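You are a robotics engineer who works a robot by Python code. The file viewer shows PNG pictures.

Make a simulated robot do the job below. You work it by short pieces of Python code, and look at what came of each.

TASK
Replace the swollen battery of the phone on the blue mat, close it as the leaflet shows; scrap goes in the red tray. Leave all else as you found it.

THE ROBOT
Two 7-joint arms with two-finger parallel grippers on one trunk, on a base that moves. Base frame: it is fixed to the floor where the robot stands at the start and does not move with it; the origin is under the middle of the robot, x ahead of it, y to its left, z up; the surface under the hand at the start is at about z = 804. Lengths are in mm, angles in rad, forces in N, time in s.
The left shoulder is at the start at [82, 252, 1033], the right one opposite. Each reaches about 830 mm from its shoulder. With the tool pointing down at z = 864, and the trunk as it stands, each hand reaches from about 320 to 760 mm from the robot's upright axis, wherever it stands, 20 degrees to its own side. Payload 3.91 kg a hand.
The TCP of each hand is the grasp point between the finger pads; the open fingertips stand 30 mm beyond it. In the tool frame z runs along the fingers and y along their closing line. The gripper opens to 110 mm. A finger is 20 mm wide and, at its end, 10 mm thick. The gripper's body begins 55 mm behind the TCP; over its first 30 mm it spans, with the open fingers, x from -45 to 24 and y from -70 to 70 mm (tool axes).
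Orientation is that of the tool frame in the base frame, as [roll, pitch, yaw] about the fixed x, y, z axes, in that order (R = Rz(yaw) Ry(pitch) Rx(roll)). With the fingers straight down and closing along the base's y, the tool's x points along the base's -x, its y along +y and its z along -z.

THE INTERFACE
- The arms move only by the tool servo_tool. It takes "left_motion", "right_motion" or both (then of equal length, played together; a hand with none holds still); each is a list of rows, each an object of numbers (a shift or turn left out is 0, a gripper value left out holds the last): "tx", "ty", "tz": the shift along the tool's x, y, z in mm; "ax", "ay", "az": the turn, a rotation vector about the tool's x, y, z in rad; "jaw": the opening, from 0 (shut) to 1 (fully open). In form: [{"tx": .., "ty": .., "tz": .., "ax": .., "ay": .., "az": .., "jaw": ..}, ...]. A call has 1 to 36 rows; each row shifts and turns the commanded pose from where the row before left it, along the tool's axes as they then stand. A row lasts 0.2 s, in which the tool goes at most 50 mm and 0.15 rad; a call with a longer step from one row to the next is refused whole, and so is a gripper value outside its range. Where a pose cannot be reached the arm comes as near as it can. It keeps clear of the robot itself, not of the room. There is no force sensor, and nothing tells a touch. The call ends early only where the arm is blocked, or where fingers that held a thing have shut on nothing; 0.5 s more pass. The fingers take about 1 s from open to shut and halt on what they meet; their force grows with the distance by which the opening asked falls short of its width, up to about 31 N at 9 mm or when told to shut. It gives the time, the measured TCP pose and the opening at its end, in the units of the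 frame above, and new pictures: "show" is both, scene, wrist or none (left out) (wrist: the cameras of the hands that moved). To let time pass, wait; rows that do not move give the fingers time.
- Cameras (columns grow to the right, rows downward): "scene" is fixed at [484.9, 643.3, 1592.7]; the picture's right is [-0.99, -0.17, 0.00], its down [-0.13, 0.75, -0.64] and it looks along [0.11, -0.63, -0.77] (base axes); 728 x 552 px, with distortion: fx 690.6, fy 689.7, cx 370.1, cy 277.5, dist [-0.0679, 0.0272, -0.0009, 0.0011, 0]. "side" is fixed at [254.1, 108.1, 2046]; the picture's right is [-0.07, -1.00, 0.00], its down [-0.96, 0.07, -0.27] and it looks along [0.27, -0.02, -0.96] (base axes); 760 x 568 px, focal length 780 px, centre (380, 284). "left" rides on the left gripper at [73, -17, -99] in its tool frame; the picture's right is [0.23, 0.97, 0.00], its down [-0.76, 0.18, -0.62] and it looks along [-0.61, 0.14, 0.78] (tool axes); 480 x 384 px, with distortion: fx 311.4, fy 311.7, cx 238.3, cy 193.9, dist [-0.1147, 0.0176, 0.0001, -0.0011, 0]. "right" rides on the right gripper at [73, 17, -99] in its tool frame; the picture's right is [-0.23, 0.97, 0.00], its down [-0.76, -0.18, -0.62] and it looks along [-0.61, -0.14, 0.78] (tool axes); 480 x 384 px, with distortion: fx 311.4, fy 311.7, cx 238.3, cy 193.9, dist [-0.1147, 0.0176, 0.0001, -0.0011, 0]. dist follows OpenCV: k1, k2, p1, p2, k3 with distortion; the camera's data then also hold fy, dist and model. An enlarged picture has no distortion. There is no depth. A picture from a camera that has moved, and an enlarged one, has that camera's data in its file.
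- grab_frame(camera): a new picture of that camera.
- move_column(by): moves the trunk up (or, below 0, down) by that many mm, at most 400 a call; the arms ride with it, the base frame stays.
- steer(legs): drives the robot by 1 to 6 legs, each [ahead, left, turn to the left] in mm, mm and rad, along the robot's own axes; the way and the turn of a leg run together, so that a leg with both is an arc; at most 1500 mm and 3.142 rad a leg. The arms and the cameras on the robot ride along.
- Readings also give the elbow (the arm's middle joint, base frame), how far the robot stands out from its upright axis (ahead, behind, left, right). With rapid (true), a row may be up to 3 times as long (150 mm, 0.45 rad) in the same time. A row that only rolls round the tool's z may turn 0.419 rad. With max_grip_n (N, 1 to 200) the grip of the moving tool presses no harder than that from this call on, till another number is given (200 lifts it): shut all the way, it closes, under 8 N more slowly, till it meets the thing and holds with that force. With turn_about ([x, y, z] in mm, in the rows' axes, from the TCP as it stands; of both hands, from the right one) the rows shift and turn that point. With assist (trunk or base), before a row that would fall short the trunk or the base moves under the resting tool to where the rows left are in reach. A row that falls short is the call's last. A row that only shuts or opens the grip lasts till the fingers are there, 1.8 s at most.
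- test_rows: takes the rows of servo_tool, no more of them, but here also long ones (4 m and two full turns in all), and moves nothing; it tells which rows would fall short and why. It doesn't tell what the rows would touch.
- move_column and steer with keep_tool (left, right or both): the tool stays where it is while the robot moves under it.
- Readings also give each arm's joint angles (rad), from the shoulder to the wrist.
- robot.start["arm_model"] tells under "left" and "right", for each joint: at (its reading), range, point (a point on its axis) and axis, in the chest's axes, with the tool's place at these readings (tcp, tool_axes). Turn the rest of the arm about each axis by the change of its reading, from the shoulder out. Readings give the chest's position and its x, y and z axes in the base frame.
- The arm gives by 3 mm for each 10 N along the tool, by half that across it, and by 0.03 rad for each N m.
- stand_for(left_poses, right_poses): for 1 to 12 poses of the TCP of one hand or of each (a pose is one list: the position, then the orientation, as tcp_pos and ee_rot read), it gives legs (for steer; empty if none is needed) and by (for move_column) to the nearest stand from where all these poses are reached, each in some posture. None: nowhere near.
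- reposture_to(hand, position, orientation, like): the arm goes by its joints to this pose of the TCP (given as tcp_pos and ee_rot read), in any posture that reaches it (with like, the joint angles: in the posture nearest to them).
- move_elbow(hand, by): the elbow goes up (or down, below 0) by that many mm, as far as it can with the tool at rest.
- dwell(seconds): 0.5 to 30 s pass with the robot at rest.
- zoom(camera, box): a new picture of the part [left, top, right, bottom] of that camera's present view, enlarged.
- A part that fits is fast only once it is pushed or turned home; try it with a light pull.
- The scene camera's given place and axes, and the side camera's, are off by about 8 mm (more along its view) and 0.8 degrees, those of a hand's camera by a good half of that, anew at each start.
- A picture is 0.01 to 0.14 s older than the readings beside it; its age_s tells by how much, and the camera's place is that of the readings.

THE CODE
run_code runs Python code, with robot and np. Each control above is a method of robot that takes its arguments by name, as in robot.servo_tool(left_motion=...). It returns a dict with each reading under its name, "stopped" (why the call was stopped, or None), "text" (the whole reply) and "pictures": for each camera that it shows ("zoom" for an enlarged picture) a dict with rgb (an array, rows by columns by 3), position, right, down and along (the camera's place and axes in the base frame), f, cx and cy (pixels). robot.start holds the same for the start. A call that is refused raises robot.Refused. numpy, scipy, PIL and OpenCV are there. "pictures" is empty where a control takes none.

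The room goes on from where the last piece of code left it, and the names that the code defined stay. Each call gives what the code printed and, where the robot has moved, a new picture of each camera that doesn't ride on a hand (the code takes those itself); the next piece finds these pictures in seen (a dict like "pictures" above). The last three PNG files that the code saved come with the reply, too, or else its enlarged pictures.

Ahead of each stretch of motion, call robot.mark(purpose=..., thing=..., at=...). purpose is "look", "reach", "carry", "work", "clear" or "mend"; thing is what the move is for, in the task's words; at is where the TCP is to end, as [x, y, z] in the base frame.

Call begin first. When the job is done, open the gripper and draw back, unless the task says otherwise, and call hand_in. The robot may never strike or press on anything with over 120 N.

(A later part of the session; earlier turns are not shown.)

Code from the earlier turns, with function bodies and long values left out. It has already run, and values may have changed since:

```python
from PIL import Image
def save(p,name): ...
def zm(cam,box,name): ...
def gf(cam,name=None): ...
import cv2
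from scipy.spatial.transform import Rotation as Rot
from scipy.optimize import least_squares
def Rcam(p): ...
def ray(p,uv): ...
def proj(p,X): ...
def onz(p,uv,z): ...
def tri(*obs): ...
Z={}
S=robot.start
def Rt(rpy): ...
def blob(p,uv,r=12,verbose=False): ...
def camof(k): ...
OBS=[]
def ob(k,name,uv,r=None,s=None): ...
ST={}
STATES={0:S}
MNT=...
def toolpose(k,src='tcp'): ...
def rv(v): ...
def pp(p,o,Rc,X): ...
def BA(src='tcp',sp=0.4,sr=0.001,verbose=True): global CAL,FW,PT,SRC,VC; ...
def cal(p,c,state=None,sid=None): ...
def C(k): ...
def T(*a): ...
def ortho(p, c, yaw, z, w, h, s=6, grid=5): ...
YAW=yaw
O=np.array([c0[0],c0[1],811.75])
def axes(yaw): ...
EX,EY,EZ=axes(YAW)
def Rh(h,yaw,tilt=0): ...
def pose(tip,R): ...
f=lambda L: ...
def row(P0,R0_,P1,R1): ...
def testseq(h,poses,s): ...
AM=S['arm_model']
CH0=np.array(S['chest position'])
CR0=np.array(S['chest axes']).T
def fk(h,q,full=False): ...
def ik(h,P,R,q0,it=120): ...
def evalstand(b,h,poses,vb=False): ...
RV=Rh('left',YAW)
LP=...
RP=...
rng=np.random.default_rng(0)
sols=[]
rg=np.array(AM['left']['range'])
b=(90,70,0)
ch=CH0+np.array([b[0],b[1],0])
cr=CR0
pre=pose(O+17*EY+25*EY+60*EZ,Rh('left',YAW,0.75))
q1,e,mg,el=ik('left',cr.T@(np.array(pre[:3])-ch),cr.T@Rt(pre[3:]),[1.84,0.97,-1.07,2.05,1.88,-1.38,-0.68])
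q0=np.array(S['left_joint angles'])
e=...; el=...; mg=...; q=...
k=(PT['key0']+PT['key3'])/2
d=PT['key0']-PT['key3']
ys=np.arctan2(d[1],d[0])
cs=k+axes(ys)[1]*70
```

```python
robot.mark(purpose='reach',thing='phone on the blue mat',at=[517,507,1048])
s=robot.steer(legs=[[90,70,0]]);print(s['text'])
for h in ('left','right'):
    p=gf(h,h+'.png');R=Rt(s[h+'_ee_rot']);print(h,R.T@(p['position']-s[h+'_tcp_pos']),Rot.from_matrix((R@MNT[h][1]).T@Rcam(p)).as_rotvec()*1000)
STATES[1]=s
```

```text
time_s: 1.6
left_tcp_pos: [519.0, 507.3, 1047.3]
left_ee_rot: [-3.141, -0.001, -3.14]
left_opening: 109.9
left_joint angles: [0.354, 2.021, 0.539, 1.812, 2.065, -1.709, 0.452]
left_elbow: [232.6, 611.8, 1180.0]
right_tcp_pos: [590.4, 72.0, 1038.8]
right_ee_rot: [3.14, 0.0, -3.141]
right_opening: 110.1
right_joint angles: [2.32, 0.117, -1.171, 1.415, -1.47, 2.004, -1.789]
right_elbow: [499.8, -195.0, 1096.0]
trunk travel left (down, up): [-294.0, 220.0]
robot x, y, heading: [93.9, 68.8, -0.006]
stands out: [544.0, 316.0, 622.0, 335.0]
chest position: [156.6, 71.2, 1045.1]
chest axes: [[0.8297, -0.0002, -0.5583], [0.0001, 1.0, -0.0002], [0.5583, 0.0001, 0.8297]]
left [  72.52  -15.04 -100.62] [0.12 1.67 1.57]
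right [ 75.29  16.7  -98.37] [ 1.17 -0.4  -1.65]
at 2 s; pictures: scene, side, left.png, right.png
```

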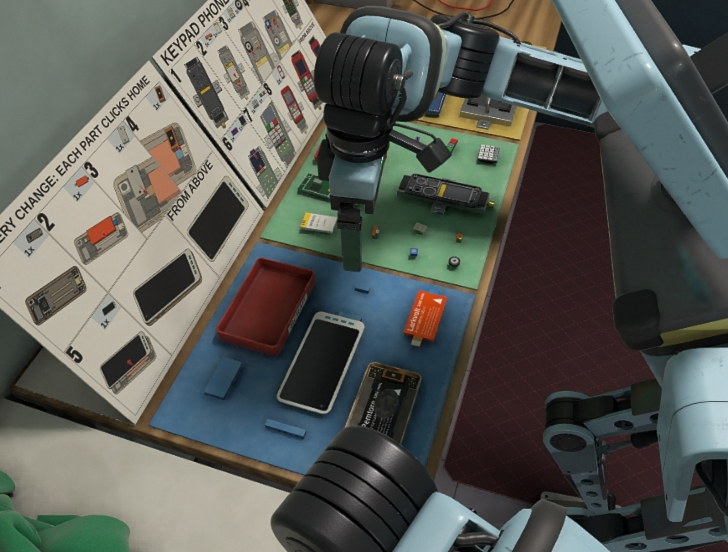

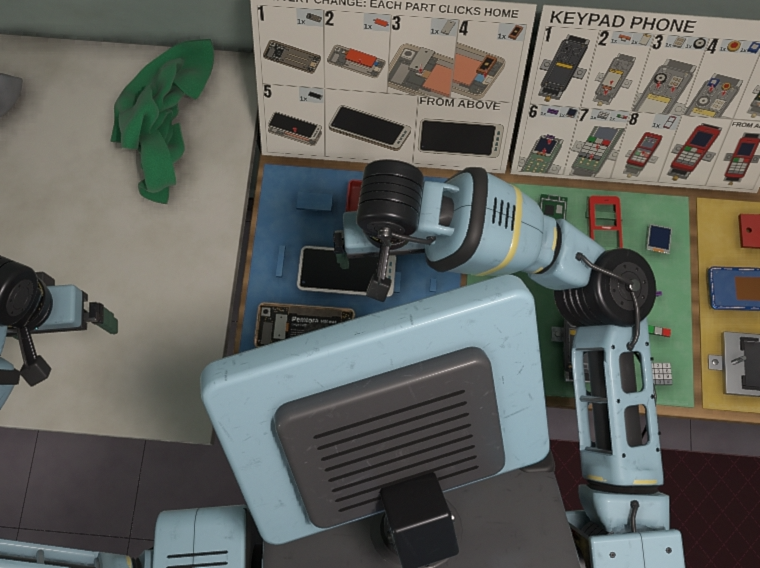

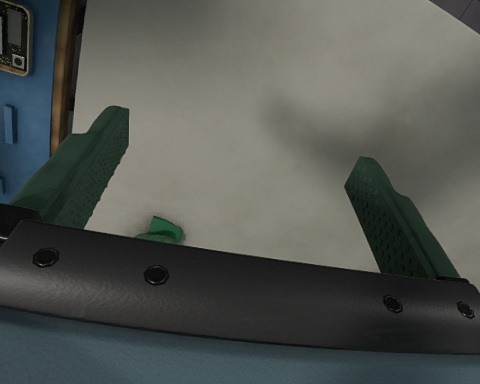

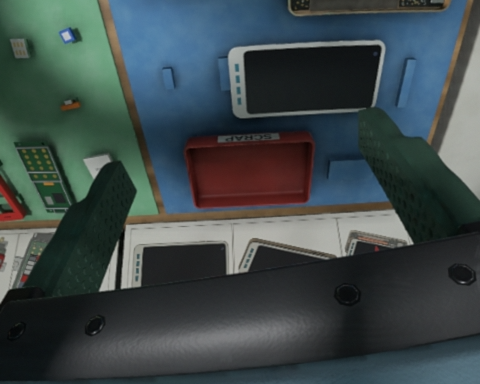

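```python
REF={} # name -> (zoomkey, uv, halfsize)
def uvof(k,n): return [o[2] for o in OBS if o[0]==k and o[1]==n][0]
for n,a_ in (('shA',3.5),('shB',3.5),('spk',4.3),('lens',5.8),('scrN',2.2),('scrF',2.2)): REF[n]=('side_ph',uvof('side_ph',n),a_)
for n in ('key0','key1','key2','key3'): REF[n]=('side_scr',uvof('side_scr',n),5)
REF['dot']=('side_scr',uvof('side_scr','dot'),4)
REF['g1']=('side_grn',uvof('side_grn','g1'),5);REF['g3']=('scene_grn',uvof('scene_grn','g3'),3.7)
REF['ntA']=('r_bat',uvof('r_bat','ntA'),5);REF['ntB']=('r_bat',uvof('r_bat','ntB'),4)
def newref(n,k,X,a_):
    uv=proj(C(k),X)[0];REF[n]=(k,uv,a_);PT0[n]=np.array(X,float);OBS.append((k,n,uv,0.5))
PT0={}
def PH(x,y,z=0): return O+x*EX+y*EY+z*EZ
newref('bF','side_ph',PH(25,-52.5,-4.6),6);newref('bN','side_ph',PH(-27,-53,-4.6),6)
newref('tF','side_ph',PH(27.5,57,-4.6),5);newref('tN','side_ph',PH(-29,56,-4.6),5);newref('tM','side_ph',PH(11,75,-4.6),4);newref('scrT','side_ph',PH(-31,85,-4.7),2)
newref('tx1','side_ph',PH(13,29,-1.85),6);newref('tx2','side_ph',PH(14,-31,-1.85),5);newref('tx3','side_ph',PH(-11,29,-1.85),6)
newref('nx1','side_bat',onz(C('side_bat'),(208,222),816),6);newref('nx2','side_bat',onz(C('side_bat'),(430,232),816),5);newref('nx3','side_bat',onz(C('side_bat'),(200,298),816),6)
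def getpt(n): return PT.get(n,PT0.get(n))
def match(p,n,X=None,srch=6,s=10,yaw_cur=None):
    k,uv,a_=REF[n];X0=getpt(n);X=X0 if X is None else X;cr_=C(k)
    yc=YAW if yaw_cur is None else yaw_cur
    t=ortho(cr_,onz(cr_,uv,X0[2]),YAW,X0[2],2*a_,2*a_,s)
    im=ortho(p,X,yc,X[2],2*(a_+srch),2*(a_+srch),s)
    g=lambda i:cv2.GaussianBlur(i.astype(np.float32).mean(2),(0,0),1.2)
    r=cv2.matchTemplate(g(im),g(t),cv2.TM_CCOEFF_NORMED);r[~np.isfinite(r)]=0
    j,i=np.unravel_index(r.argmax(),r.shape)
    if not(0<j<r.shape[0]-1 and 0<i<r.shape[1]-1): return None,0,None
    di=(r[j,i-1]-r[j,i+1])/(2*(r[j,i-1]-2*r[j,i]+r[j,i+1]));dj=(r[j-1,i]-r[j+1,i])/(2*(r[j-1,i]-2*r[j,i]+r[j+1,i]))
    u=(i+di+t.shape[1]/2-im.shape[1]/2)/s;v=(j+dj+t.shape[0]/2-im.shape[0]/2)/s
    ex,ey,_=axes(yc);Xm=X-u*ey-v*ex
    return proj(p,Xm)[0],float(r[j,i]),np.array([-v,-u])
SZ={'left':(480,384),'right':(480,384),'scene':(728,552),'side':(760,568)}
PRE={'left':'l','right':'r','scene':'scene','side':'side'}
def zoomat(c,sid,X,w,name=None,full=None):
    full=full or cal(gf(c),c,STATES[sid],sid);u,v=proj(full,X)[0];W,H=SZ[c];h=w*H/W
    l=float(np.clip(u-w/2,0,W-w));t=float(np.clip(v-h/2,0,H-h))
    p=robot.zoom(camera=c,box=[l,t,l+w,t+h])['pictures']['zoom']
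    k='%s%d_%d'%(PRE[c],sid,len(Z));Z[k]=p;ST[k]=sid
    if name: save(p,name)
    return k
def observe(c,sid,names,srch=6,thr=0.8):
    full=cal(gf(c),c,STATES[sid],sid);W,H=SZ[c];out=[]
    for n in names:
        X=getpt(n);cc=(X-full['position'])@Rcam(full)
        if cc[2]<30 or np.hypot(cc[0],cc[1])/cc[2]>1.2: continue
        u,v=proj(full,X)[0]
        if not(6<u<W-6 and 6<v<H-6): continue
        w=float(np.clip(full['f']*45/cc[2],80,200)) if c in MNT else 110
        k=zoomat(c,sid,X,w,full=full);uv,sc_,d=match(C(k),n,srch=srch)
        if sc_>thr: out.append((k,n,uv,sc_,d))
    if out:
        med=np.median([o[4] for o in out],0)
        for k,n,uv,sc_,d in out:
            ok=np.linalg.norm(d-med)<2.5
            if ok: OBS.append((k,n,uv,0.6))
        print(c,sid,' '.join('%s(%.2f %.1f %.1f)'%(o[1],o[3],*o[4]) for o in out))
for k in ('scene_ph','r_ph','l_ph'):
    for n in ('bF','bN','tF','tN','tM','scrT','tx1','tx2','tx3'):
        uv,sc_,d=match(C(k),n,srch=2);print(k,n,round(sc_,2),d)
        if sc_>0.75: OBS.append((k,n,uv,0.6))
for k in ('scene_bat','r_bat'):
    for n in ('nx1','nx2','nx3'):
        uv,sc_,d=match(C(k),n,srch=2);print(k,n,round(sc_,2),d)
        if sc_>0.75: OBS.append((k,n,uv,0.6))
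observe('right',1,list(REF));observe('left',1,list(REF))
BA('tcp',sp=0.6)
```

```text
scene_ph bF 0.97 [0.13 0.54]
scene_ph bN 0.97 [0.17 0.47]
scene_ph tF 0.91 [0.07 0.04]
scene_ph tN 0.94 [0.13 0.02]
scene_ph tM 0.92 [0.1  0.03]
scene_ph scrT 0.67 [ 0.14 -0.14]
scene_ph tx1 0.99 [ 0.07 -0.2 ]
scene_ph tx2 0.99 [ 0.08 -0.13]
scene_ph tx3 0.95 [ 0.09 -0.2 ]
r_ph bF 0.96 [-0.14 -0.38]
r_ph bN 0.92 [ 0.01 -0.33]
r_ph tF 0.93 [-0.03 -0.08]
r_ph tN 0.34 [ 0.06 -0.09]
r_ph tM 0.39 [ 0.04 -0.4 ]
r_ph scrT 0 None
r_ph tx1 1.0 [0.02 0.11]
r_ph tx2 0.99 [0. 0.]
r_ph tx3 0.96 [0.02 0.16]
l_ph bF 0 None
l_ph bN 0 None
l_ph tF 0 None
l_ph tN 0.48 [0.09 0.12]
l_ph tM 0.46 [-0.04 -0.02]
l_ph scrT 0.43 [-0.33  1.65]
l_ph tx1 0.99 [ 0.2 -0.3]
l_ph tx2 0.58 [ 0.19 -0.45]
l_ph tx3 0.94 [ 0.14 -0.21]
scene_bat nx1 0.99 [ 0.07 -0.15]
scene_bat nx2 0.99 [ 0.1  -0.01]
scene_bat nx3 0.96 [ 0.09 -0.18]
r_bat nx1 1.0 [0.03 0.08]
r_bat nx2 0.99 [0.04 0.01]
r_bat nx3 0.96 [0.02 0.08]
right 1 key0(0.97 0.5 1.0) key1(0.96 0.6 1.1) key2(0.98 0.6 1.0) key3(0.99 0.6 1.0) dot(0.99 0.6 0.7) g3(0.94 0.7 1.3)
left 1 lens(0.99 0.4 0.9) tM(0.94 0.4 1.0)
cost 22.443184798303946 nres 263 FW [-0.22  0.19 -0.  ]
side [ 7.16 -0.82 -0.97  2.59  0.05  0.82] [4.71 4.38 3.03 4.02 3.61 1.55]
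scene [ 4.63  9.01 14.87 10.67 11.34 11.73] [3.51 2.77 3.1  3.56 3.69 2.74]
right [ 0.65 -0.04  5.22 -2.75  2.92  1.54] [0.62 0.53 0.88 3.06 3.04 1.4 ]
left [-0.13 -3.63  0.56  3.19 -1.31  7.25] [0.64 0.54 0.9  3.22 3.01 1.48]
('left', 0) [ 0.1   0.09  0.09 -0.02 -0.07  0.24]
('left', 1) [-0.17 -0.06 -0.01 -0.04  0.12 -0.11]
('right', 0) [ 0.22  0.34 -0.47  0.23 -0.28  0.26]
('right', 1) [-0.23 -0.44  0.34 -0.23  0.15 -0.17]
bF [561.25 139.6  805.09] [0.97 0.69 1.49]
bN [509.57 146.86 805.26] [0.91 0.67 1.49]
dot [623.07 206.55 812.47] [1.07 0.75 1.52]
g1 [470.52 -76.28 814.62] [0.91 0.82 1.56]
g2 [ 466.88 -131.57  813.88] [0.96 0.95 1.69]
g3 [534.87 -86.72 814.62] [0.96 0.9  1.51]
key0 [643.46  61.17 812.18] [1.07 0.76 1.46]
key1 [631.56  63.1  812.22] [1.05 0.75 1.45]
key2 [619.68  64.98 812.27] [1.03 0.74 1.45]
key3 [607.82  66.87 812.32] [1.01 0.72 1.44]
lens [578.7  270.49 809.32] [1.04 0.8  1.6 ]
ncon [512.1   88.31 814.92] [0.9  0.67 1.47]
ntA [496.79   6.26 814.96] [0.9  0.73 1.5 ]
ntB [484.24  13.51 815.11] [0.89 0.71 1.51]
ntC [482.75   3.48 815.08] [0.89 0.74 1.53]
nx1 [519.52  62.94 815.21] [0.9  0.67 1.43]
nx2 [512.18   2.3  815.03] [0.9  0.72 1.45]
nx3 [498.53  66.83 815.27] [0.88 0.66 1.44]
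otri [523.29 162.64 808.74] [0.93 0.69 1.51]
scrF [581.72 236.58 805.69] [1.04 0.77 1.59]
scrN [520.28 245.85 805.76] [0.96 0.76 1.58]
shA [566.82 245.42 810.42] [1.01 0.76 1.56]
shB [537.07 249.9  810.51] [0.97 0.76 1.56]
spk [536.19 143.1  810.69] [0.92 0.67 1.45]
tF [579.9  247.78 805.74] [1.04 0.78 1.59]
tM [566.27 268.09 805.68] [1.03 0.8  1.61]
tN [523.73 255.2  805.83] [0.97 0.77 1.61]
tx1 [561.25 222.13 808.94] [0.99 0.75 1.56]
tx2 [553.32 162.53 808.84] [0.96 0.69 1.49]
tx3 [537.46 225.73 808.96] [0.96 0.74 1.55]
r_ph ['shA', 'shB', 'spk', 'scrN', 'scrF', 'otri', 'bF', 'bN', 'tF', 'tx1', 'tx2', 'tx3'] [[-0.0, -0.0], [-0.0, -0.0], [0.1, -0.0], [-0.0, -0.1], [-0.3, -1.6], [0.9, 0.5], [0.1, 0.2], [0.1, 0.1], [-0.0, 0.1], [0.0, 0.1], [0.1, 0.1], [-0.0, 0.0]]
('r_f2', -1, 1) f [-0.7, 1.6]
('l_f1', -1, -1) f [-0.1, -2.3]
at 2 s; pictures: 057_zoom.png, 058_zoom.png, 059_zoom.png
```

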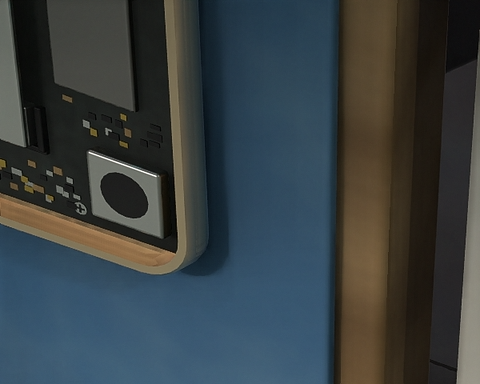

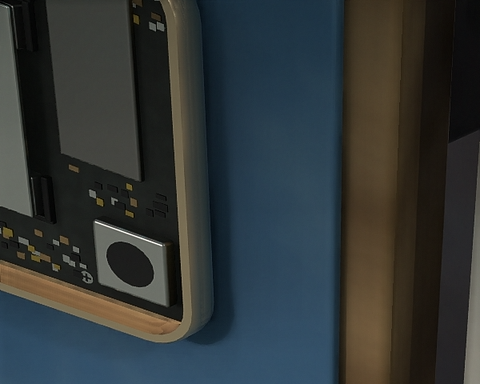

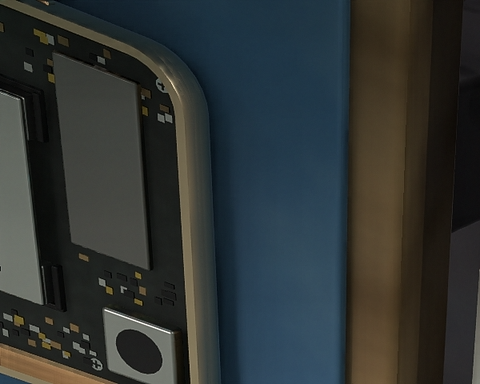

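```python
def setphone():
    global O,YAW,EX,EY,EZ,RV
    m=(PT['shA']+PT['shB'])/2;d=m-PT['spk'];YAW=np.arctan2(-d[0],d[1]);O=(m+PT['spk'])/2;EX,EY,EZ=axes(YAW);RV=Rh('left',YAW);print('phone',O,YAW)
setphone()
from scipy.spatial.transform import Slerp
def cur(h,s=None):
    s=s or STATES[max(STATES)];return np.array(s[h+'_tcp_pos'],float),Rt(s[h+'_ee_rot'])
def tcp(tip,R): return np.array(tip,float)-30*R[:,2]
def bez(pts,t):
    pts=[np.array(p,float) for p in pts]
    while len(pts)>1: pts=[a+(b-a)*t for a,b in zip(pts,pts[1:])]
    return pts[0]
def path(P0,R0_,ctrl,R1,jaw=None,v=40,w=0.13,n=None,ease=True,jaw_from=0):
    pts=[P0]+list(ctrl);ts=np.linspace(0,1,200);cv=np.array([bez(pts,t) for t in ts]);L=np.r_[0,np.cumsum(np.linalg.norm(np.diff(cv,axis=0),axis=1))]
    a=Rot.from_matrix(R0_.T@R1).as_rotvec();k=1.25 if ease else 1
    n=n or int(max(1,np.ceil(k*L[-1]/v),np.ceil(k*np.linalg.norm(a)/w)))
    rows=[];P,R=P0,R0_
    for i in range(1,n+1):
        u=i/n
        if ease: u=0.5*u+0.5*(3*u*u-2*u**3)
        P1=np.array([np.interp(u*L[-1],L,cv[:,j]) for j in range(3)]) if L[-1]>1e-6 else P0;R2=R0_@rv(a*u)
        r=row(P,R,P1,R2);P,R=P1,R2
        if jaw is not None and i>jaw_from*n: r['jaw']=jaw/110
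        rows.append(r)
    return rows
def rec(s):
    sid=max(STATES)+1;STATES[sid]=s
    print('state',sid,'t',s['time_s'],'stopped',s['stopped'])
    for h in ('left','right'):
        P,R=cur(h,s);tip=P+30*R[:,2];d=tip-O
        print(' ',h,'tcp',P,'tip(ph)',np.array([d@EX,d@EY,d[2]]),'rot',s[h+'_ee_rot'],'open',s[h+'_opening'],'q',s[h+'_joint angles'])
    ex=[l for l in s['text'].split('\n') if l.split(':')[0] not in s]
    if ex: print(ex)
    return sid
def go(left=None,right=None,**kw):
    a={}
    if left: a['left_motion']=left
    if right: a['right_motion']=right
    if left and right:
        n=max(len(left),len(right));a={k:v+[{'tx':0.}]*(n-len(v)) for k,v in a.items()}
    return rec(robot.servo_tool(**a,**kw))
def mark(p,t,at): robot.mark(purpose=p,thing=t,at=[float(round(v,1)) for v in at])
RL=Rh('left',YAW,0.8);pre=pose(PH(0,50,55),RL)
mark('reach','phone (to steady it)',pre[:3])
sid=rec(robot.reposture_to(hand='left',position=[float(v) for v in pre[:3]],orientation=[float(v) for v in pre[3:]],like=[1.7,1.01,-0.99,1.97,1.98,-1.32,-0.86]))
gf('left','left.png')
P,R=cur('right');tg=tcp(PH(0,-52.7,40),RV);rows=path(P,R,[tg+[0,0,70],tg],RV,jaw=36)
print(len(rows),robot.test_rows(right_motion=rows)['text'])
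```

```text
phone [544.06 195.38 810.58] -0.14956451373362292
state 2 t 5.1 stopped None
  left tcp [554.6 265.7 886.5] tip(ph) [-0.05 49.57 55.04] rot [3.141, 0.801, 1.421] open 109.9 q [1.656, 1.044, -0.977, 1.944, 2.023, -1.293, -0.932]
  right tcp [ 590.2   72.1 1039. ] tip(ph) [  63.98 -114.98  198.42] rot [3.14, 0.0, -3.141] open 110.1 q [2.32, 0.117, -1.171, 1.415, -1.47, 2.004, -1.789]
17 every row is in reach
at 5 s; pictures: scene, side, left.png
```

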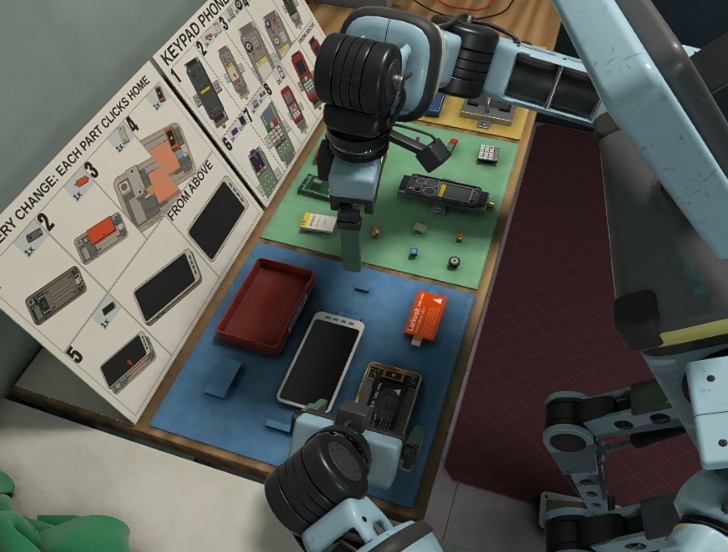

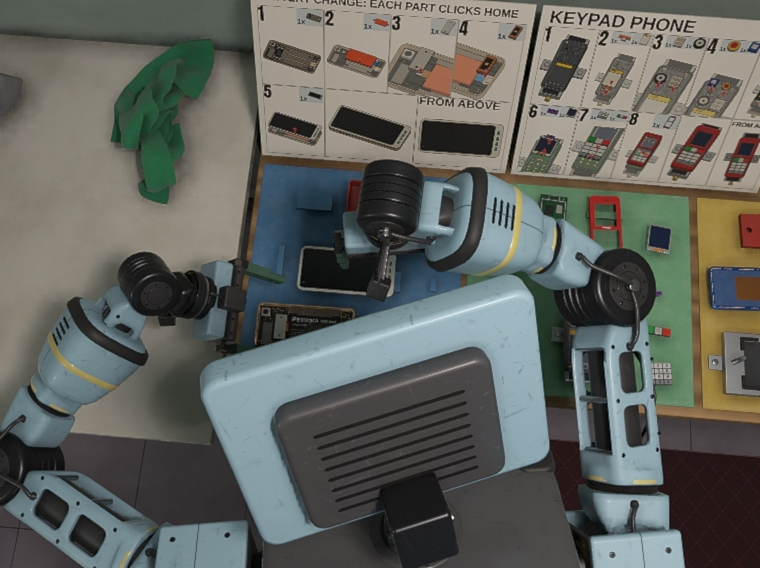

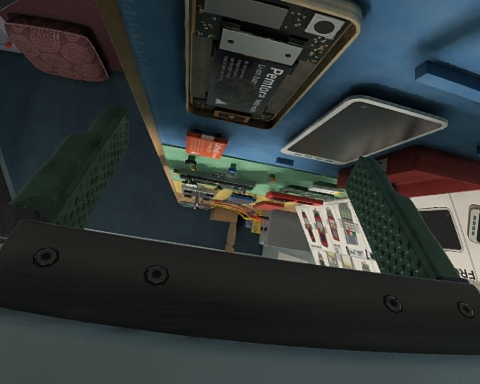

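```python
observe('left',2,[n for n in REF if n[0] not in 'gnk'],srch=8,thr=0.7)
BA('tcp',sp=0.5);setphone()
def show(c,sid,X,w,name,up=2):
    k=zoomat(c,sid,X,w);im=Z[k]['rgb']
    if c in MNT: im=cv2.resize(im[::-1,::-1],None,fx=up,fy=up,interpolation=cv2.INTER_CUBIC)
    Image.fromarray(im).save(name);return k
def U(u,v,up=2): return (479-((u+0.5)/up-0.5),383-((v+0.5)/up-0.5))
ka=show('left',2,PH(0,52.7,0),130,'a.png');kb=show('left',2,PH(0,-45,0),110,'b.png');kc=show('left',2,[640,180,808],200,'c.png')
```

```text
left 2 shA(0.98 -0.7 -5.8) shB(0.97 -1.2 -5.6) lens(0.98 -0.6 -5.2) scrN(0.91 -1.5 -5.7) scrF(0.86 -0.4 -6.0) dot(0.99 0.6 -7.0) bN(0.77 -1.5 -7.8) tF(0.89 -0.5 -5.6) tN(0.92 -1.4 -5.3) tM(0.87 -0.8 -5.3) tx1(0.98 -0.8 -6.1) tx2(0.97 -0.7 -7.7) tx3(0.86 -1.2 -6.0)
cost 27.01747884062597 nres 295 FW [-0.08  0.98 -0.  ]
side [ 7.34  0.14 -1.08  1.83  0.91  0.91] [4.42 4.16 2.39 3.64 3.34 1.26]
scene [ 2.71  9.2  13.81 12.98 11.08 12.55] [2.42 1.82 2.45 2.66 2.42 1.74]
right [ 1.64  0.36  3.44 -2.52  1.95  1.17] [0.46 0.36 0.51 2.15 2.01 1.09]
left [ 0.77 -3.83 -1.42  4.58 -1.52  6.78] [0.39 0.34 0.5  1.84 1.73 1.21]
('left', 0) [ 0.14  0.01  0.09 -0.07 -0.19  0.17]
('left', 1) [-0.24 -0.16  0.02 -0.17  0.23 -0.25]
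('left', 2) [ 0.38  0.19 -0.04  0.14  0.23  0.37]
('right', 0) [ 0.11  0.44 -0.44  0.18 -0.46  0.31]
('right', 1) [-0.46 -0.53  0.33 -0.26  0.37 -0.17]
bF [559.77 139.46 807.45] [0.4  0.43 0.56]
bN [508.22 146.73 807.59] [0.39 0.41 0.54]
dot [621.41 206.23 814.93] [0.42 0.47 0.51]
g1 [469.19 -75.91 817.15] [0.49 0.58 0.82]
g2 [ 465.53 -131.06  816.52] [0.55 0.7  1.  ]
g3 [533.36 -86.31 817.3 ] [0.51 0.62 0.79]
key0 [641.73  61.19 814.7 ] [0.47 0.48 0.59]
key1 [629.86  63.12 814.73] [0.46 0.47 0.58]
key2 [618.01  64.99 814.77] [0.45 0.46 0.57]
key3 [606.18  66.88 814.8 ] [0.44 0.46 0.56]
lens [577.21 270.06 811.58] [0.42 0.47 0.51]
ncon [510.74  88.32 817.26] [0.42 0.44 0.64]
ntA [495.43   6.44 817.39] [0.45 0.5  0.76]
ntB [482.92  13.68 817.51] [0.45 0.5  0.77]
ntC [481.43   3.68 817.5 ] [0.46 0.53 0.81]
nx1 [518.12  63.   817.59] [0.4  0.43 0.58]
nx2 [510.78   2.49 817.49] [0.44 0.48 0.66]
nx3 [497.19  66.89 817.62] [0.4  0.43 0.59]
otri [521.92 162.48 811.04] [0.41 0.44 0.6 ]
scrF [580.25 236.23 808.08] [0.41 0.47 0.51]
scrN [518.94 245.5  808.04] [0.41 0.45 0.52]
shA [565.36 245.06 812.67] [0.41 0.45 0.5 ]
shB [535.69 249.54 812.71] [0.41 0.44 0.51]
spk [534.78 142.97 813.01] [0.38 0.41 0.5 ]
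tF [578.41 247.39 808.02] [0.41 0.47 0.51]
tM [564.8  267.67 807.98] [0.42 0.48 0.52]
tN [522.43 254.82 807.98] [0.41 0.45 0.52]
tx1 [559.83 221.83 811.14] [0.4  0.44 0.5 ]
tx2 [551.84 162.35 811.19] [0.39 0.42 0.52]
tx3 [536.07 225.43 811.18] [0.4  0.44 0.51]
scene_sh ['shA', 'shB', 'lens', 'scrN', 'scrF'] [[-0.1, -0.1], [0.0, 0.1], [0.0, -0.0], [-0.5, 0.3], [-1.5, -0.7]]
('r_f2', -1, 1) f [-0.6, 1.7]
('l_f1', -1, -1) f [-0.1, -2.6]
phone [542.65 195.14 812.85] -0.14983322075062686
at 5 s; pictures: a.png, b.png, c.png
```

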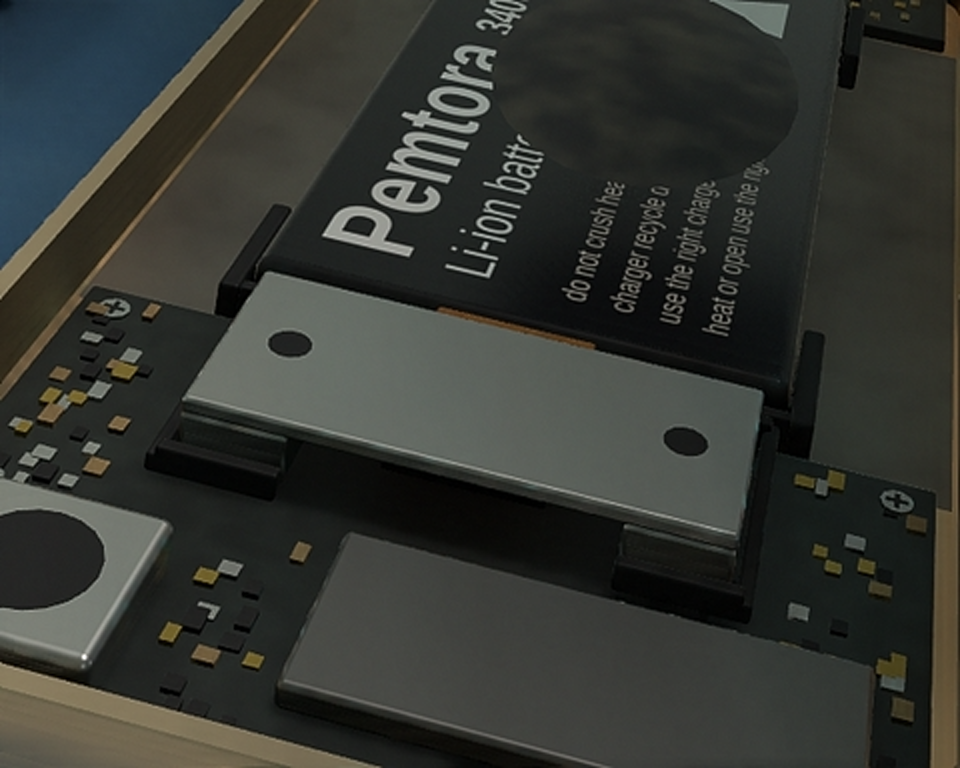

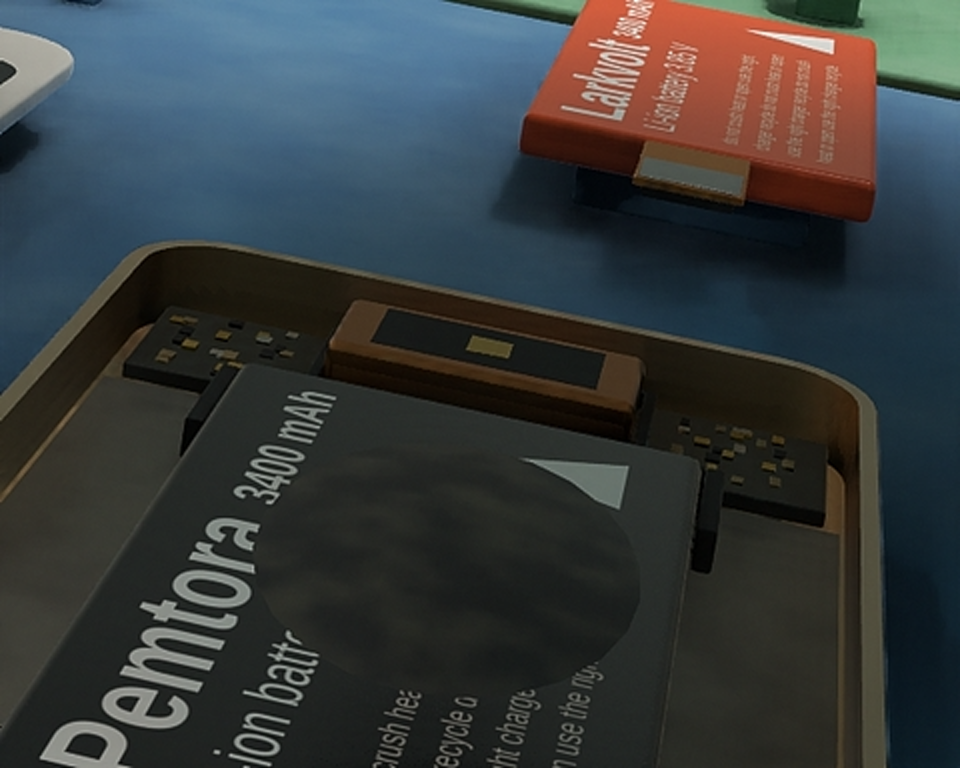

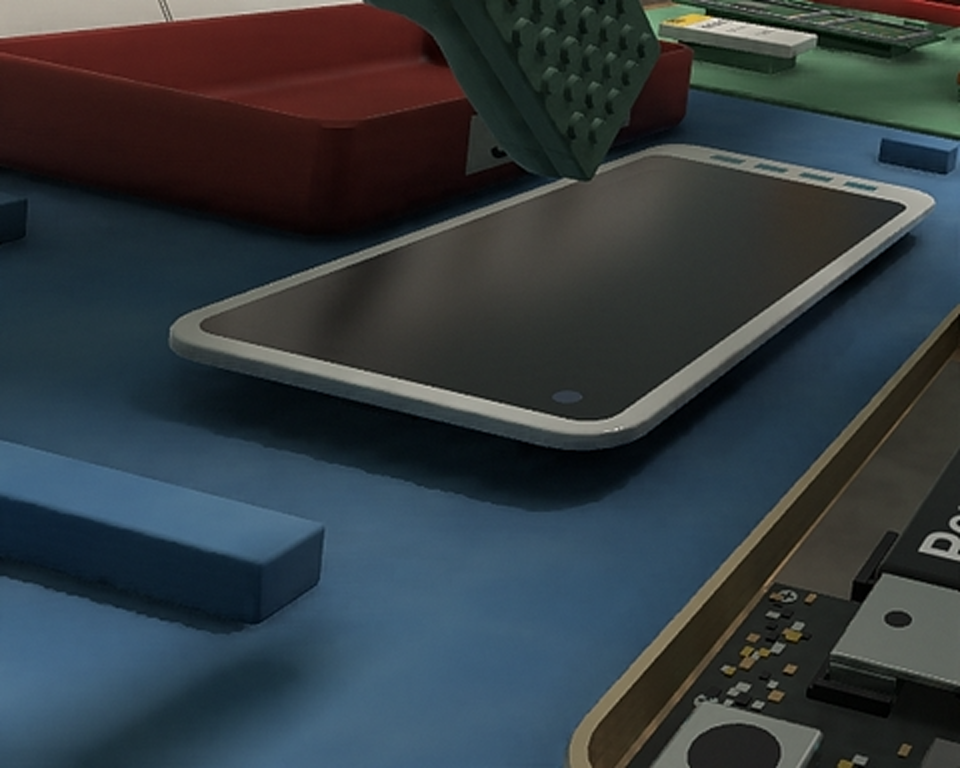

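```python
import inspect
def toph(X): d=np.asarray(X)-O;return np.array([d@EX,d@EY,d[2]])
def TP(*a):
    X,e=T(*a);return toph(X),e
print('batt bracket end',TP((ka,U(823,335)),('scene_sh',(608,129))),TP((ka,U(273,205)),('scene_sh',(243,26))))
print('sh bracket',TP((ka,U(146,452)),('scene_sh',(177,267))),TP((ka,U(752,598)),('scene_sh',(509,361))))
print('sh corners',TP((ka,U(180,399)),('scene_sh',(189,251))),TP((ka,U(742,532)),('scene_sh',(503,339))),TP((ka,U(765,392)),('scene_sh',(543,214))))
print('spk corners',TP((kb,U(354,299)),('scene_sp',(258,141))),TP((kb,U(645,357)),('scene_sp',(472,197))))
RL=Rh('left',YAW,0.8)
P,R=cur('left');tl=tcp(PH(0,20,7.2+5),RL);lrows=path(P,R,[tl],RL,jaw=65,n=6)
P,R=cur('right');tg=tcp(PH(0,-52.7,18),RV);rows=path(P,R,[tg+[0,-15,80],tg],RV,jaw=36)
t=robot.test_rows(left_motion=lrows+[{'tx':0.}]*(len(rows)-6),right_motion=rows)['text'];print(t)
if 'every row' in t:
    mark('reach','speaker over the battery tab',tg)
    sid=go(lrows,rows)
    gf('left','left.png');gf('right','right.png')
```

```text
batt bracket end (array([-24.08,  28.6 ,  -3.5 ]), array([0.06, 0.06])) (array([23.99, 28.64, -3.49]), array([0.07, 0.07]))
sh bracket (array([21.71, 62.13, -4.71]), array([0.13, 0.13])) (array([-21.38,  62.19,  -3.97]), array([0.11, 0.11]))
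sh corners (array([20.11, 61.6 , -0.58]), array([0., 0.])) (array([-20.16,  61.45,  -0.07]), array([0.08, 0.08])) (array([-20.07,  43.76,  -0.48]), array([0.02, 0.02]))
spk corners (array([ 14.55, -59.26,  -0.24]), array([0.22, 0.22])) (array([-14.98, -59.15,   0.1 ]), array([0.11, 0.11]))
every row is in reach
state 3 t 8.8 stopped None
  left tcp [548.8 237.6 846.4] tip(ph) [-0.24 21.36 12.67] rot [3.141, 0.801, 1.421] open 64.6 q [1.595, 0.993, -1.03, 1.974, 1.925, -1.203, -0.911]
  right tcp [535.1 142.4 861. ] tip(ph) [  0.48 -53.42  18.15] rot [3.139, 0.005, 1.42] open 36.1 q [2.327, 0.033, -1.695, 1.616, -1.414, 1.45, 0.145]
at 9 s; pictures: scene, side, left.png, right.png
```

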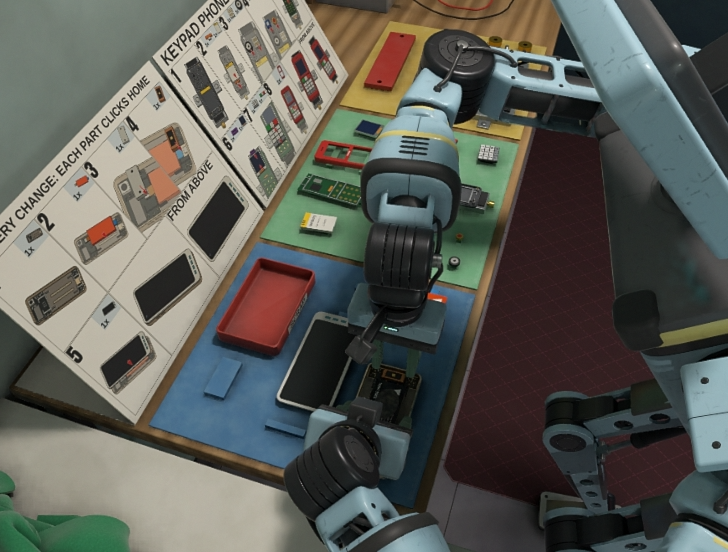

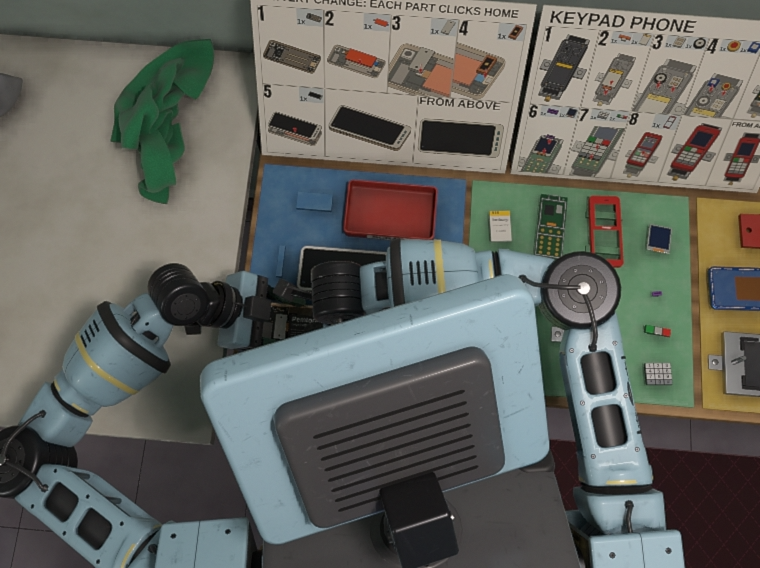

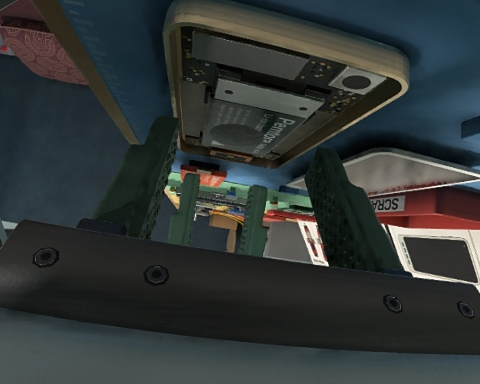

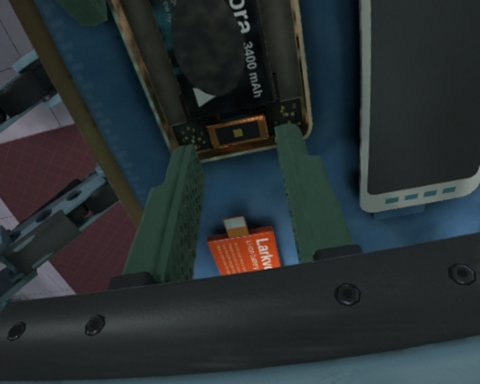

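```python
observe('right',3,list(REF),srch=4,thr=0.8)
observe('left',3,['shA','shB','lens','scrN','scrF','tx1','tx3'],srch=6,thr=0.8)
BA('tcp',sp=0.5,verbose=False);print(CAL,VC);setphone()
ka=show('right',3,PH(0,-52.7,10),150,'a.png');kb=show('left',3,PH(0,-52.7,10),120,'b.png');kc=show('left',3,PH(0,27,5),240,'c.png')
```

```text
right 3 spk(0.99 0.8 0.7) key0(0.98 1.0 0.4) key1(0.96 1.0 0.4) key2(0.98 0.9 0.4) key3(0.96 0.8 0.4) tx2(0.98 0.8 0.8) nx1(0.98 0.5 0.6) nx3(0.93 0.6 0.6)
left 3 shA(0.98 0.1 0.8) shB(0.97 -0.1 0.9) lens(0.93 0.1 0.9) scrN(0.83 -0.1 1.0) tx1(0.94 0.0 0.7) tx3(0.86 -0.1 0.8)
cost 31.72527861273141 nres 335 FW [-0.12  0.78  0.  ]
{'side': array([ 6.6 ,  0.01, -1.92,  2.74,  0.57,  0.92]), 'scene': array([ 2.64,  9.  , 13.7 , 12.65, 10.64, 12.82]), 'right': array([ 1.48,  0.23,  3.93, -3.23,  2.5 ,  1.04]), 'left': array([ 0.51, -3.76, -0.98,  4.63, -1.39,  6.57])} {('left', 0): array([ 0.22,  0.  ,  0.17, -0.14, -0.33,  0.22]), ('left', 1): array([-0.18, -0.2 ,  0.07, -0.26,  0.16, -0.21]), ('left', 2): array([ 0.67,  0.8 , -0.07,  0.28, -0.08,  0.32]), ('left', 3): array([ 0.2 , -0.55, -0.17,  0.04,  0.18,  0.2 ]), ('right', 0): array([ 0.06,  0.68, -0.36,  0.3 , -0.49, -0.03]), ('right', 1): array([-0.54, -0.32,  0.49, -0.12,  0.39, -0.42]), ('right', 3): array([-0.46, -0.31, -0.13, -0.  ,  0.33,  0.74])}
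phone [542.97 195.32 812.69] -0.1496982214521895
at 9 s; pictures: a.png, b.png, c.png
```

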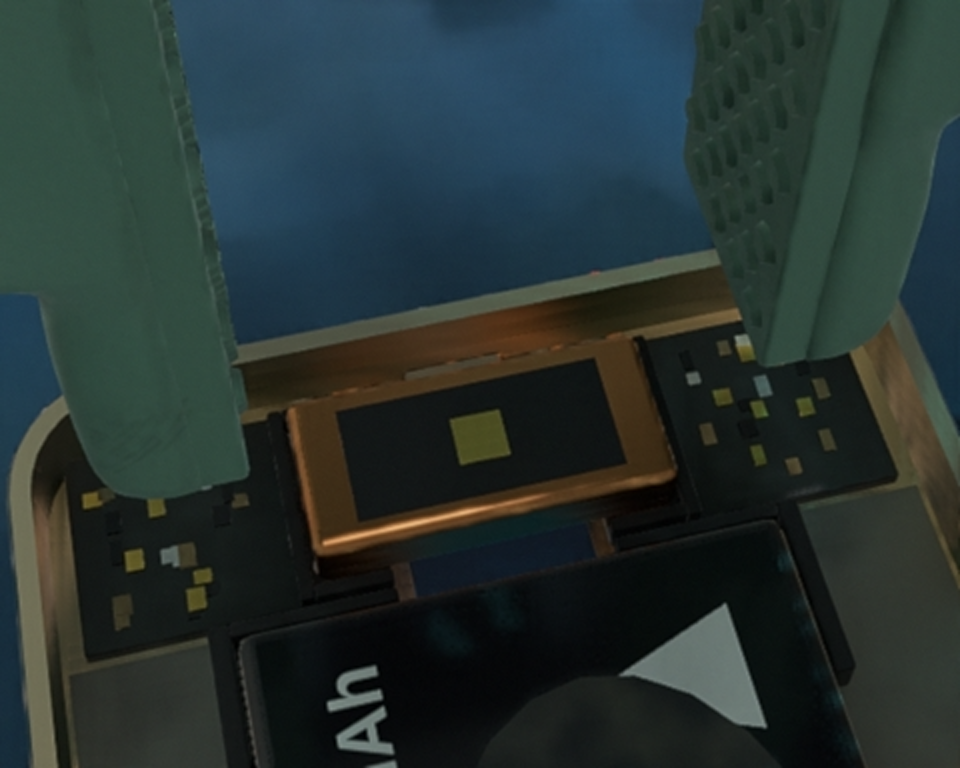

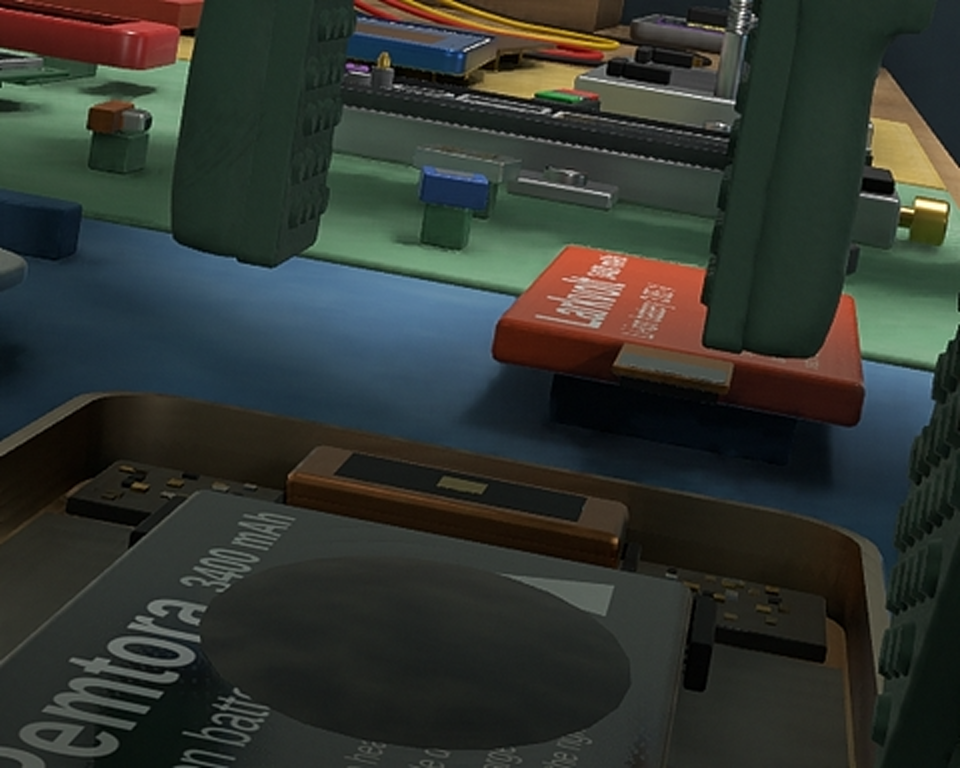

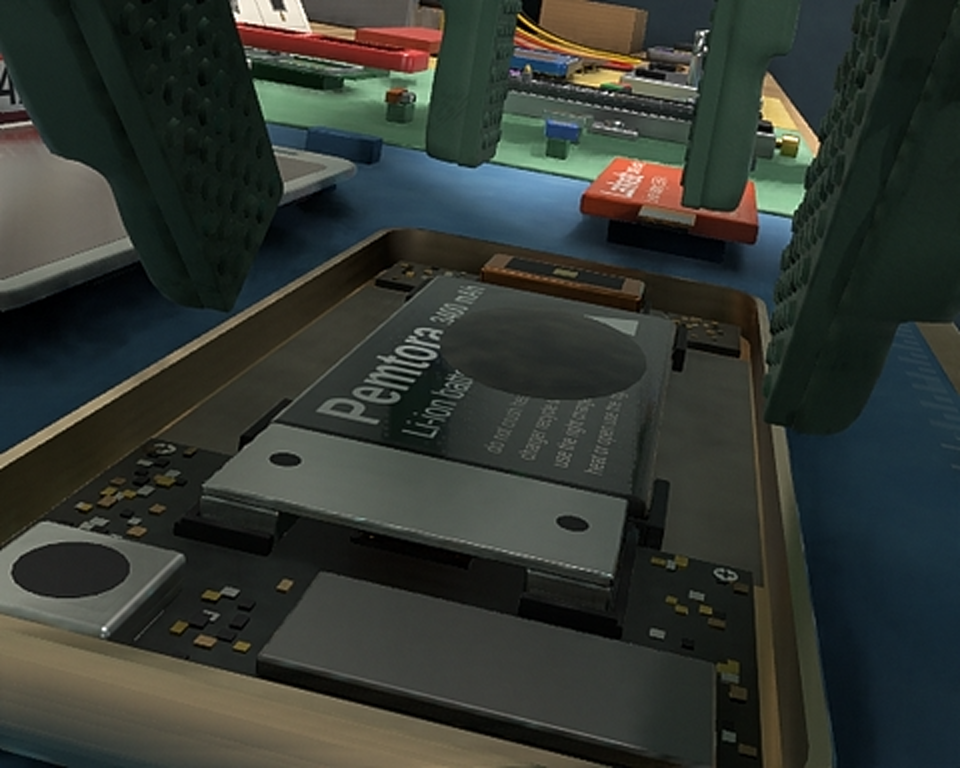

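```python
print('tips',TP((ka,U(249,478)),(kb,U(274,267))),TP((ka,U(762,366)),(kb,U(706,346))))
def est(h,sid):
    P,R=cur(h,STATES[sid])
    if (h,sid) in VC: v=VC[(h,sid)];P=P+v[:3];R=rv(v[3:]/1000)@R
    return P,R
P,R=est('right',3);print([toph(P+R@[sx*9.9,sy*18.8,30]) for sx in (1,-1) for sy in (1,-1)])
print('spk bracket',TP((ka,U(650,337)),(kb,U(641,546))),TP((ka,U(650,337)),('scene_sp',(487,205))))
print('bat bracket',TP((ka,U(795,503)),(kb,U(715,597))),TP((ka,U(855,665)),(kb,U(712,648))))
print('bat corner',TP((ka,U(779,520)),(kb,U(692,583))))
for z in (0,0.3,0.6,0.9): print(z,toph(onz(C(ka),U(500,316),O[2]+z)),toph(onz(C(kb),U(690,497),O[2]+z)),toph(onz(C(ka),U(500,291),O[2]+z)))
P,R=est('left',3);print([toph(P+R@[9.9,sy*32.3,30]) for sy in (1,-1)])
Image.fromarray(np.hstack([ortho(C(k),PH(0,-52.7),YAW,O[2]+0.3,34,84,10) for k in (ka,'scene_sp','side_ph')])).save('a.png')
```

```text
tips (array([ 18.48, -44.04,  18.11]), array([0.09, 0.09])) (array([-19.42, -44.33,  17.99]), array([0.15, 0.15]))
[array([ 18.58, -44.13,  18.17]), array([-19.02, -44.12,  18.09]), array([ 18.57, -63.93,  18.27]), array([-19.03, -63.92,  18.19])]
spk bracket (array([-16.9 , -60.75,  -4.02]), array([0.17, 0.17])) (array([-16.89, -60.37,  -3.08]), array([0.1, 0.1]))
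bat bracket (array([-23.92, -42.54,  -2.83]), array([0.07, 0.07])) (array([-24.18, -28.91,  -3.48]), array([0.09, 0.09]))
bat corner (array([-21.82, -40.89,  -1.6 ]), array([0.04, 0.04]))
0 [ -4.32 -63.47   0.  ] [-20.37 -66.96   0.  ] [ -4.91 -65.9    0.  ]
0.3 [ -4.27 -63.3    0.3 ] [-20.38 -65.57   0.3 ] [ -4.86 -65.71   0.3 ]
0.6 [ -4.23 -63.12   0.6 ] [-20.38 -64.19   0.6 ] [ -4.81 -65.53   0.6 ]
0.9 [ -4.19 -62.94   0.9 ] [-20.39 -62.81   0.9 ] [ -4.77 -65.35   0.9 ]
[array([32.05, 27.53,  5.56]), array([-32.55,  27.49,   5.54])]
at 9 s; pictures: a.png
```

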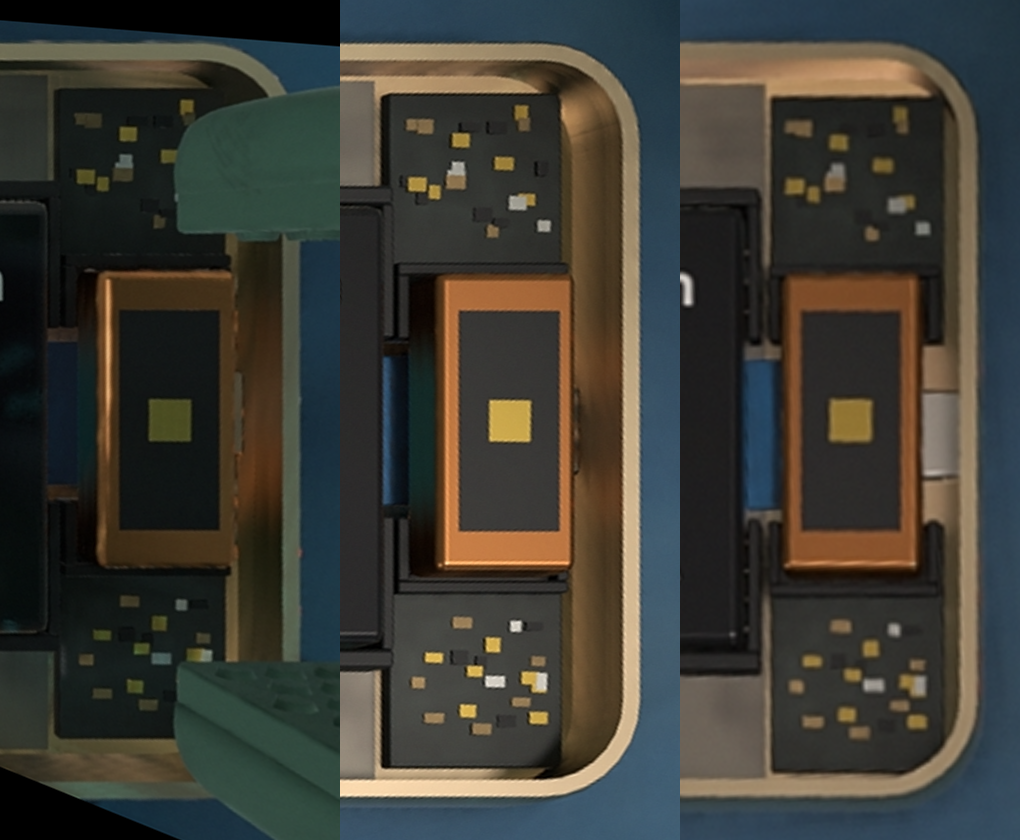

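```python
def shift(h,d,n=1,jaw=None,rot=None,R=None):
    # d in phone axes
    R=cur(h)[1] if R is None else R;w=d[0]*EX+d[1]*EY+d[2]*EZ;t=R.T@w/n;a=R.T@(np.array([EX,EY,EZ]).T@np.array(rot if rot is not None else [0,0,0.]))/n
    r=dict(zip(('tx','ty','tz','ax','ay','az'),map(float,np.r_[t,a])))
    if jaw is not None: r['jaw']=jaw/110
    return [dict(r) for _ in range(n)]
def gather(c,sid,names,srch=4,thr=0.8,Xf=None,yaw_cur=None):
    full=cal(gf(c),c,STATES[sid],sid);W,H=SZ[c];out=[]
    for n in names:
        X=getpt(n) if Xf is None else Xf(n);cc=(X-full['position'])@Rcam(full)
        if cc[2]<30 or np.hypot(cc[0],cc[1])/cc[2]>1.2: continue
        u,v=proj(full,X)[0]
        if not(6<u<W-6 and 6<v<H-6): continue
        w=float(np.clip(full['f']*40/cc[2],80,200)) if c in MNT else 110
        k=zoomat(c,sid,X,w,full=full);uv,sc_,d=match(C(k),n,X=X,srch=srch,yaw_cur=yaw_cur)
        if sc_>thr: out.append((k,n,uv,sc_,d))
    print(c,sid,' '.join('%s(%.2f %.2f %.2f)'%(o[1],o[3],*o[4]) for o in out))
    return out
def loc(h,sid,names,srch=4,thr=0.8,sp=1.0,sy=3.):
    out=gather(h,sid,names,srch,thr);P0,R0_=cur(h,STATES[sid]);d=CAL[h]
    def res(v):
        P=P0+v[:3];R=rv(v[3:]/1000)@R0_;o=P+R@(MNT[h][0]+d[:3]);Rc=R@MNT[h][1]@rv(d[3:]/1000)
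        return np.concatenate([(pp(Z[k],o,Rc,getpt(n))-uv)/0.6 for k,n,uv,_,_ in out]+[v/np.array([sp,sp,0.5,0.8,0.8,sy])])
    sol=least_squares(res,VC.get((h,sid),np.zeros(6)),loss='soft_l1',f_scale=2);VC[(h,sid)]=sol.x
    sd=np.sqrt(np.diag(np.linalg.inv(sol.jac.T@sol.jac)))
    P,R=est(h,sid);tip=toph(P+30*R[:,2])
    print('  ',h,'tip',tip,'rot(mrad)',np.array([EX,EY,EZ])@Rot.from_matrix(R@RV.T).as_rotvec()*1000,'corr',sol.x,'sd',sd,'maxres',np.abs(sol.fun[:-6]).max().round(2) if out else None)
    return tip
mark('reach','speaker over the battery tab',tcp(PH(0,-52.3,-3),RV))
lrows=shift('left',[0.25,0,-4.5],1)+shift('left',[0,-1,-4.5],2)
rrows=shift('right',[0.3,1.75,-15],3)
sid=go(lrows,rrows)
PHN=['spk','bF','bN','tx1','tx2','tx3','shA','shB','scrN','scrF','tF','tN','tM','lens']
tip=loc('right',sid,PHN+['key0','key3','nx1','nx3']);loc('left',sid,['shA','shB','lens','tx1'])
ka=show('right',sid,PH(0,-52.7,3),150,'a.png');kc=show('left',sid,PH(0,27,5),240,'c.png')
```

```text
state 4 t 9.8 stopped None
  left tcp [549.5 235.6 841.5] tip(ph) [ 0.66 19.16  8.04] rot [3.128, 0.806, 1.412] open 64.6 q [1.581, 0.993, -1.03, 1.97, 1.918, -1.189, -0.929]
  right tcp [534.2 144.3 845.9] tip(ph) [ -0.98 -51.85   3.21] rot [3.139, 0.003, 1.42] open 36.1 q [2.302, 0.024, -1.714, 1.611, -1.436, 1.431, 0.145]
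right 4 spk(0.99 -0.06 0.22) tx2(0.98 -0.01 0.17) key0(0.98 -0.50 0.30) key3(0.98 -0.42 0.37)
   right tip [ -0.9  -51.88   3.57] rot(mrad) [-3.17 -2.82  0.51] corr [ 0.07 -0.04  0.36 -0.2  -0.2   1.6 ] sd [0.05 0.08 0.13 0.79 0.76 0.58] maxres 0.59
left 4 shA(0.98 0.24 -1.84) shB(0.97 0.08 -1.84) lens(0.92 0.25 -1.69) tx1(0.92 0.22 -1.99)
   left tip [ 0.61 20.43  7.8 ] rot(mrad) [-805.95   -9.11   -3.25] corr [ 0.14  1.26 -0.23  0.09  0.01 -0.14] sd [0.04 0.17 0.07 0.73 0.74 1.51] maxres 0.24
at 10 s; pictures: scene, side, a.png, c.png
```

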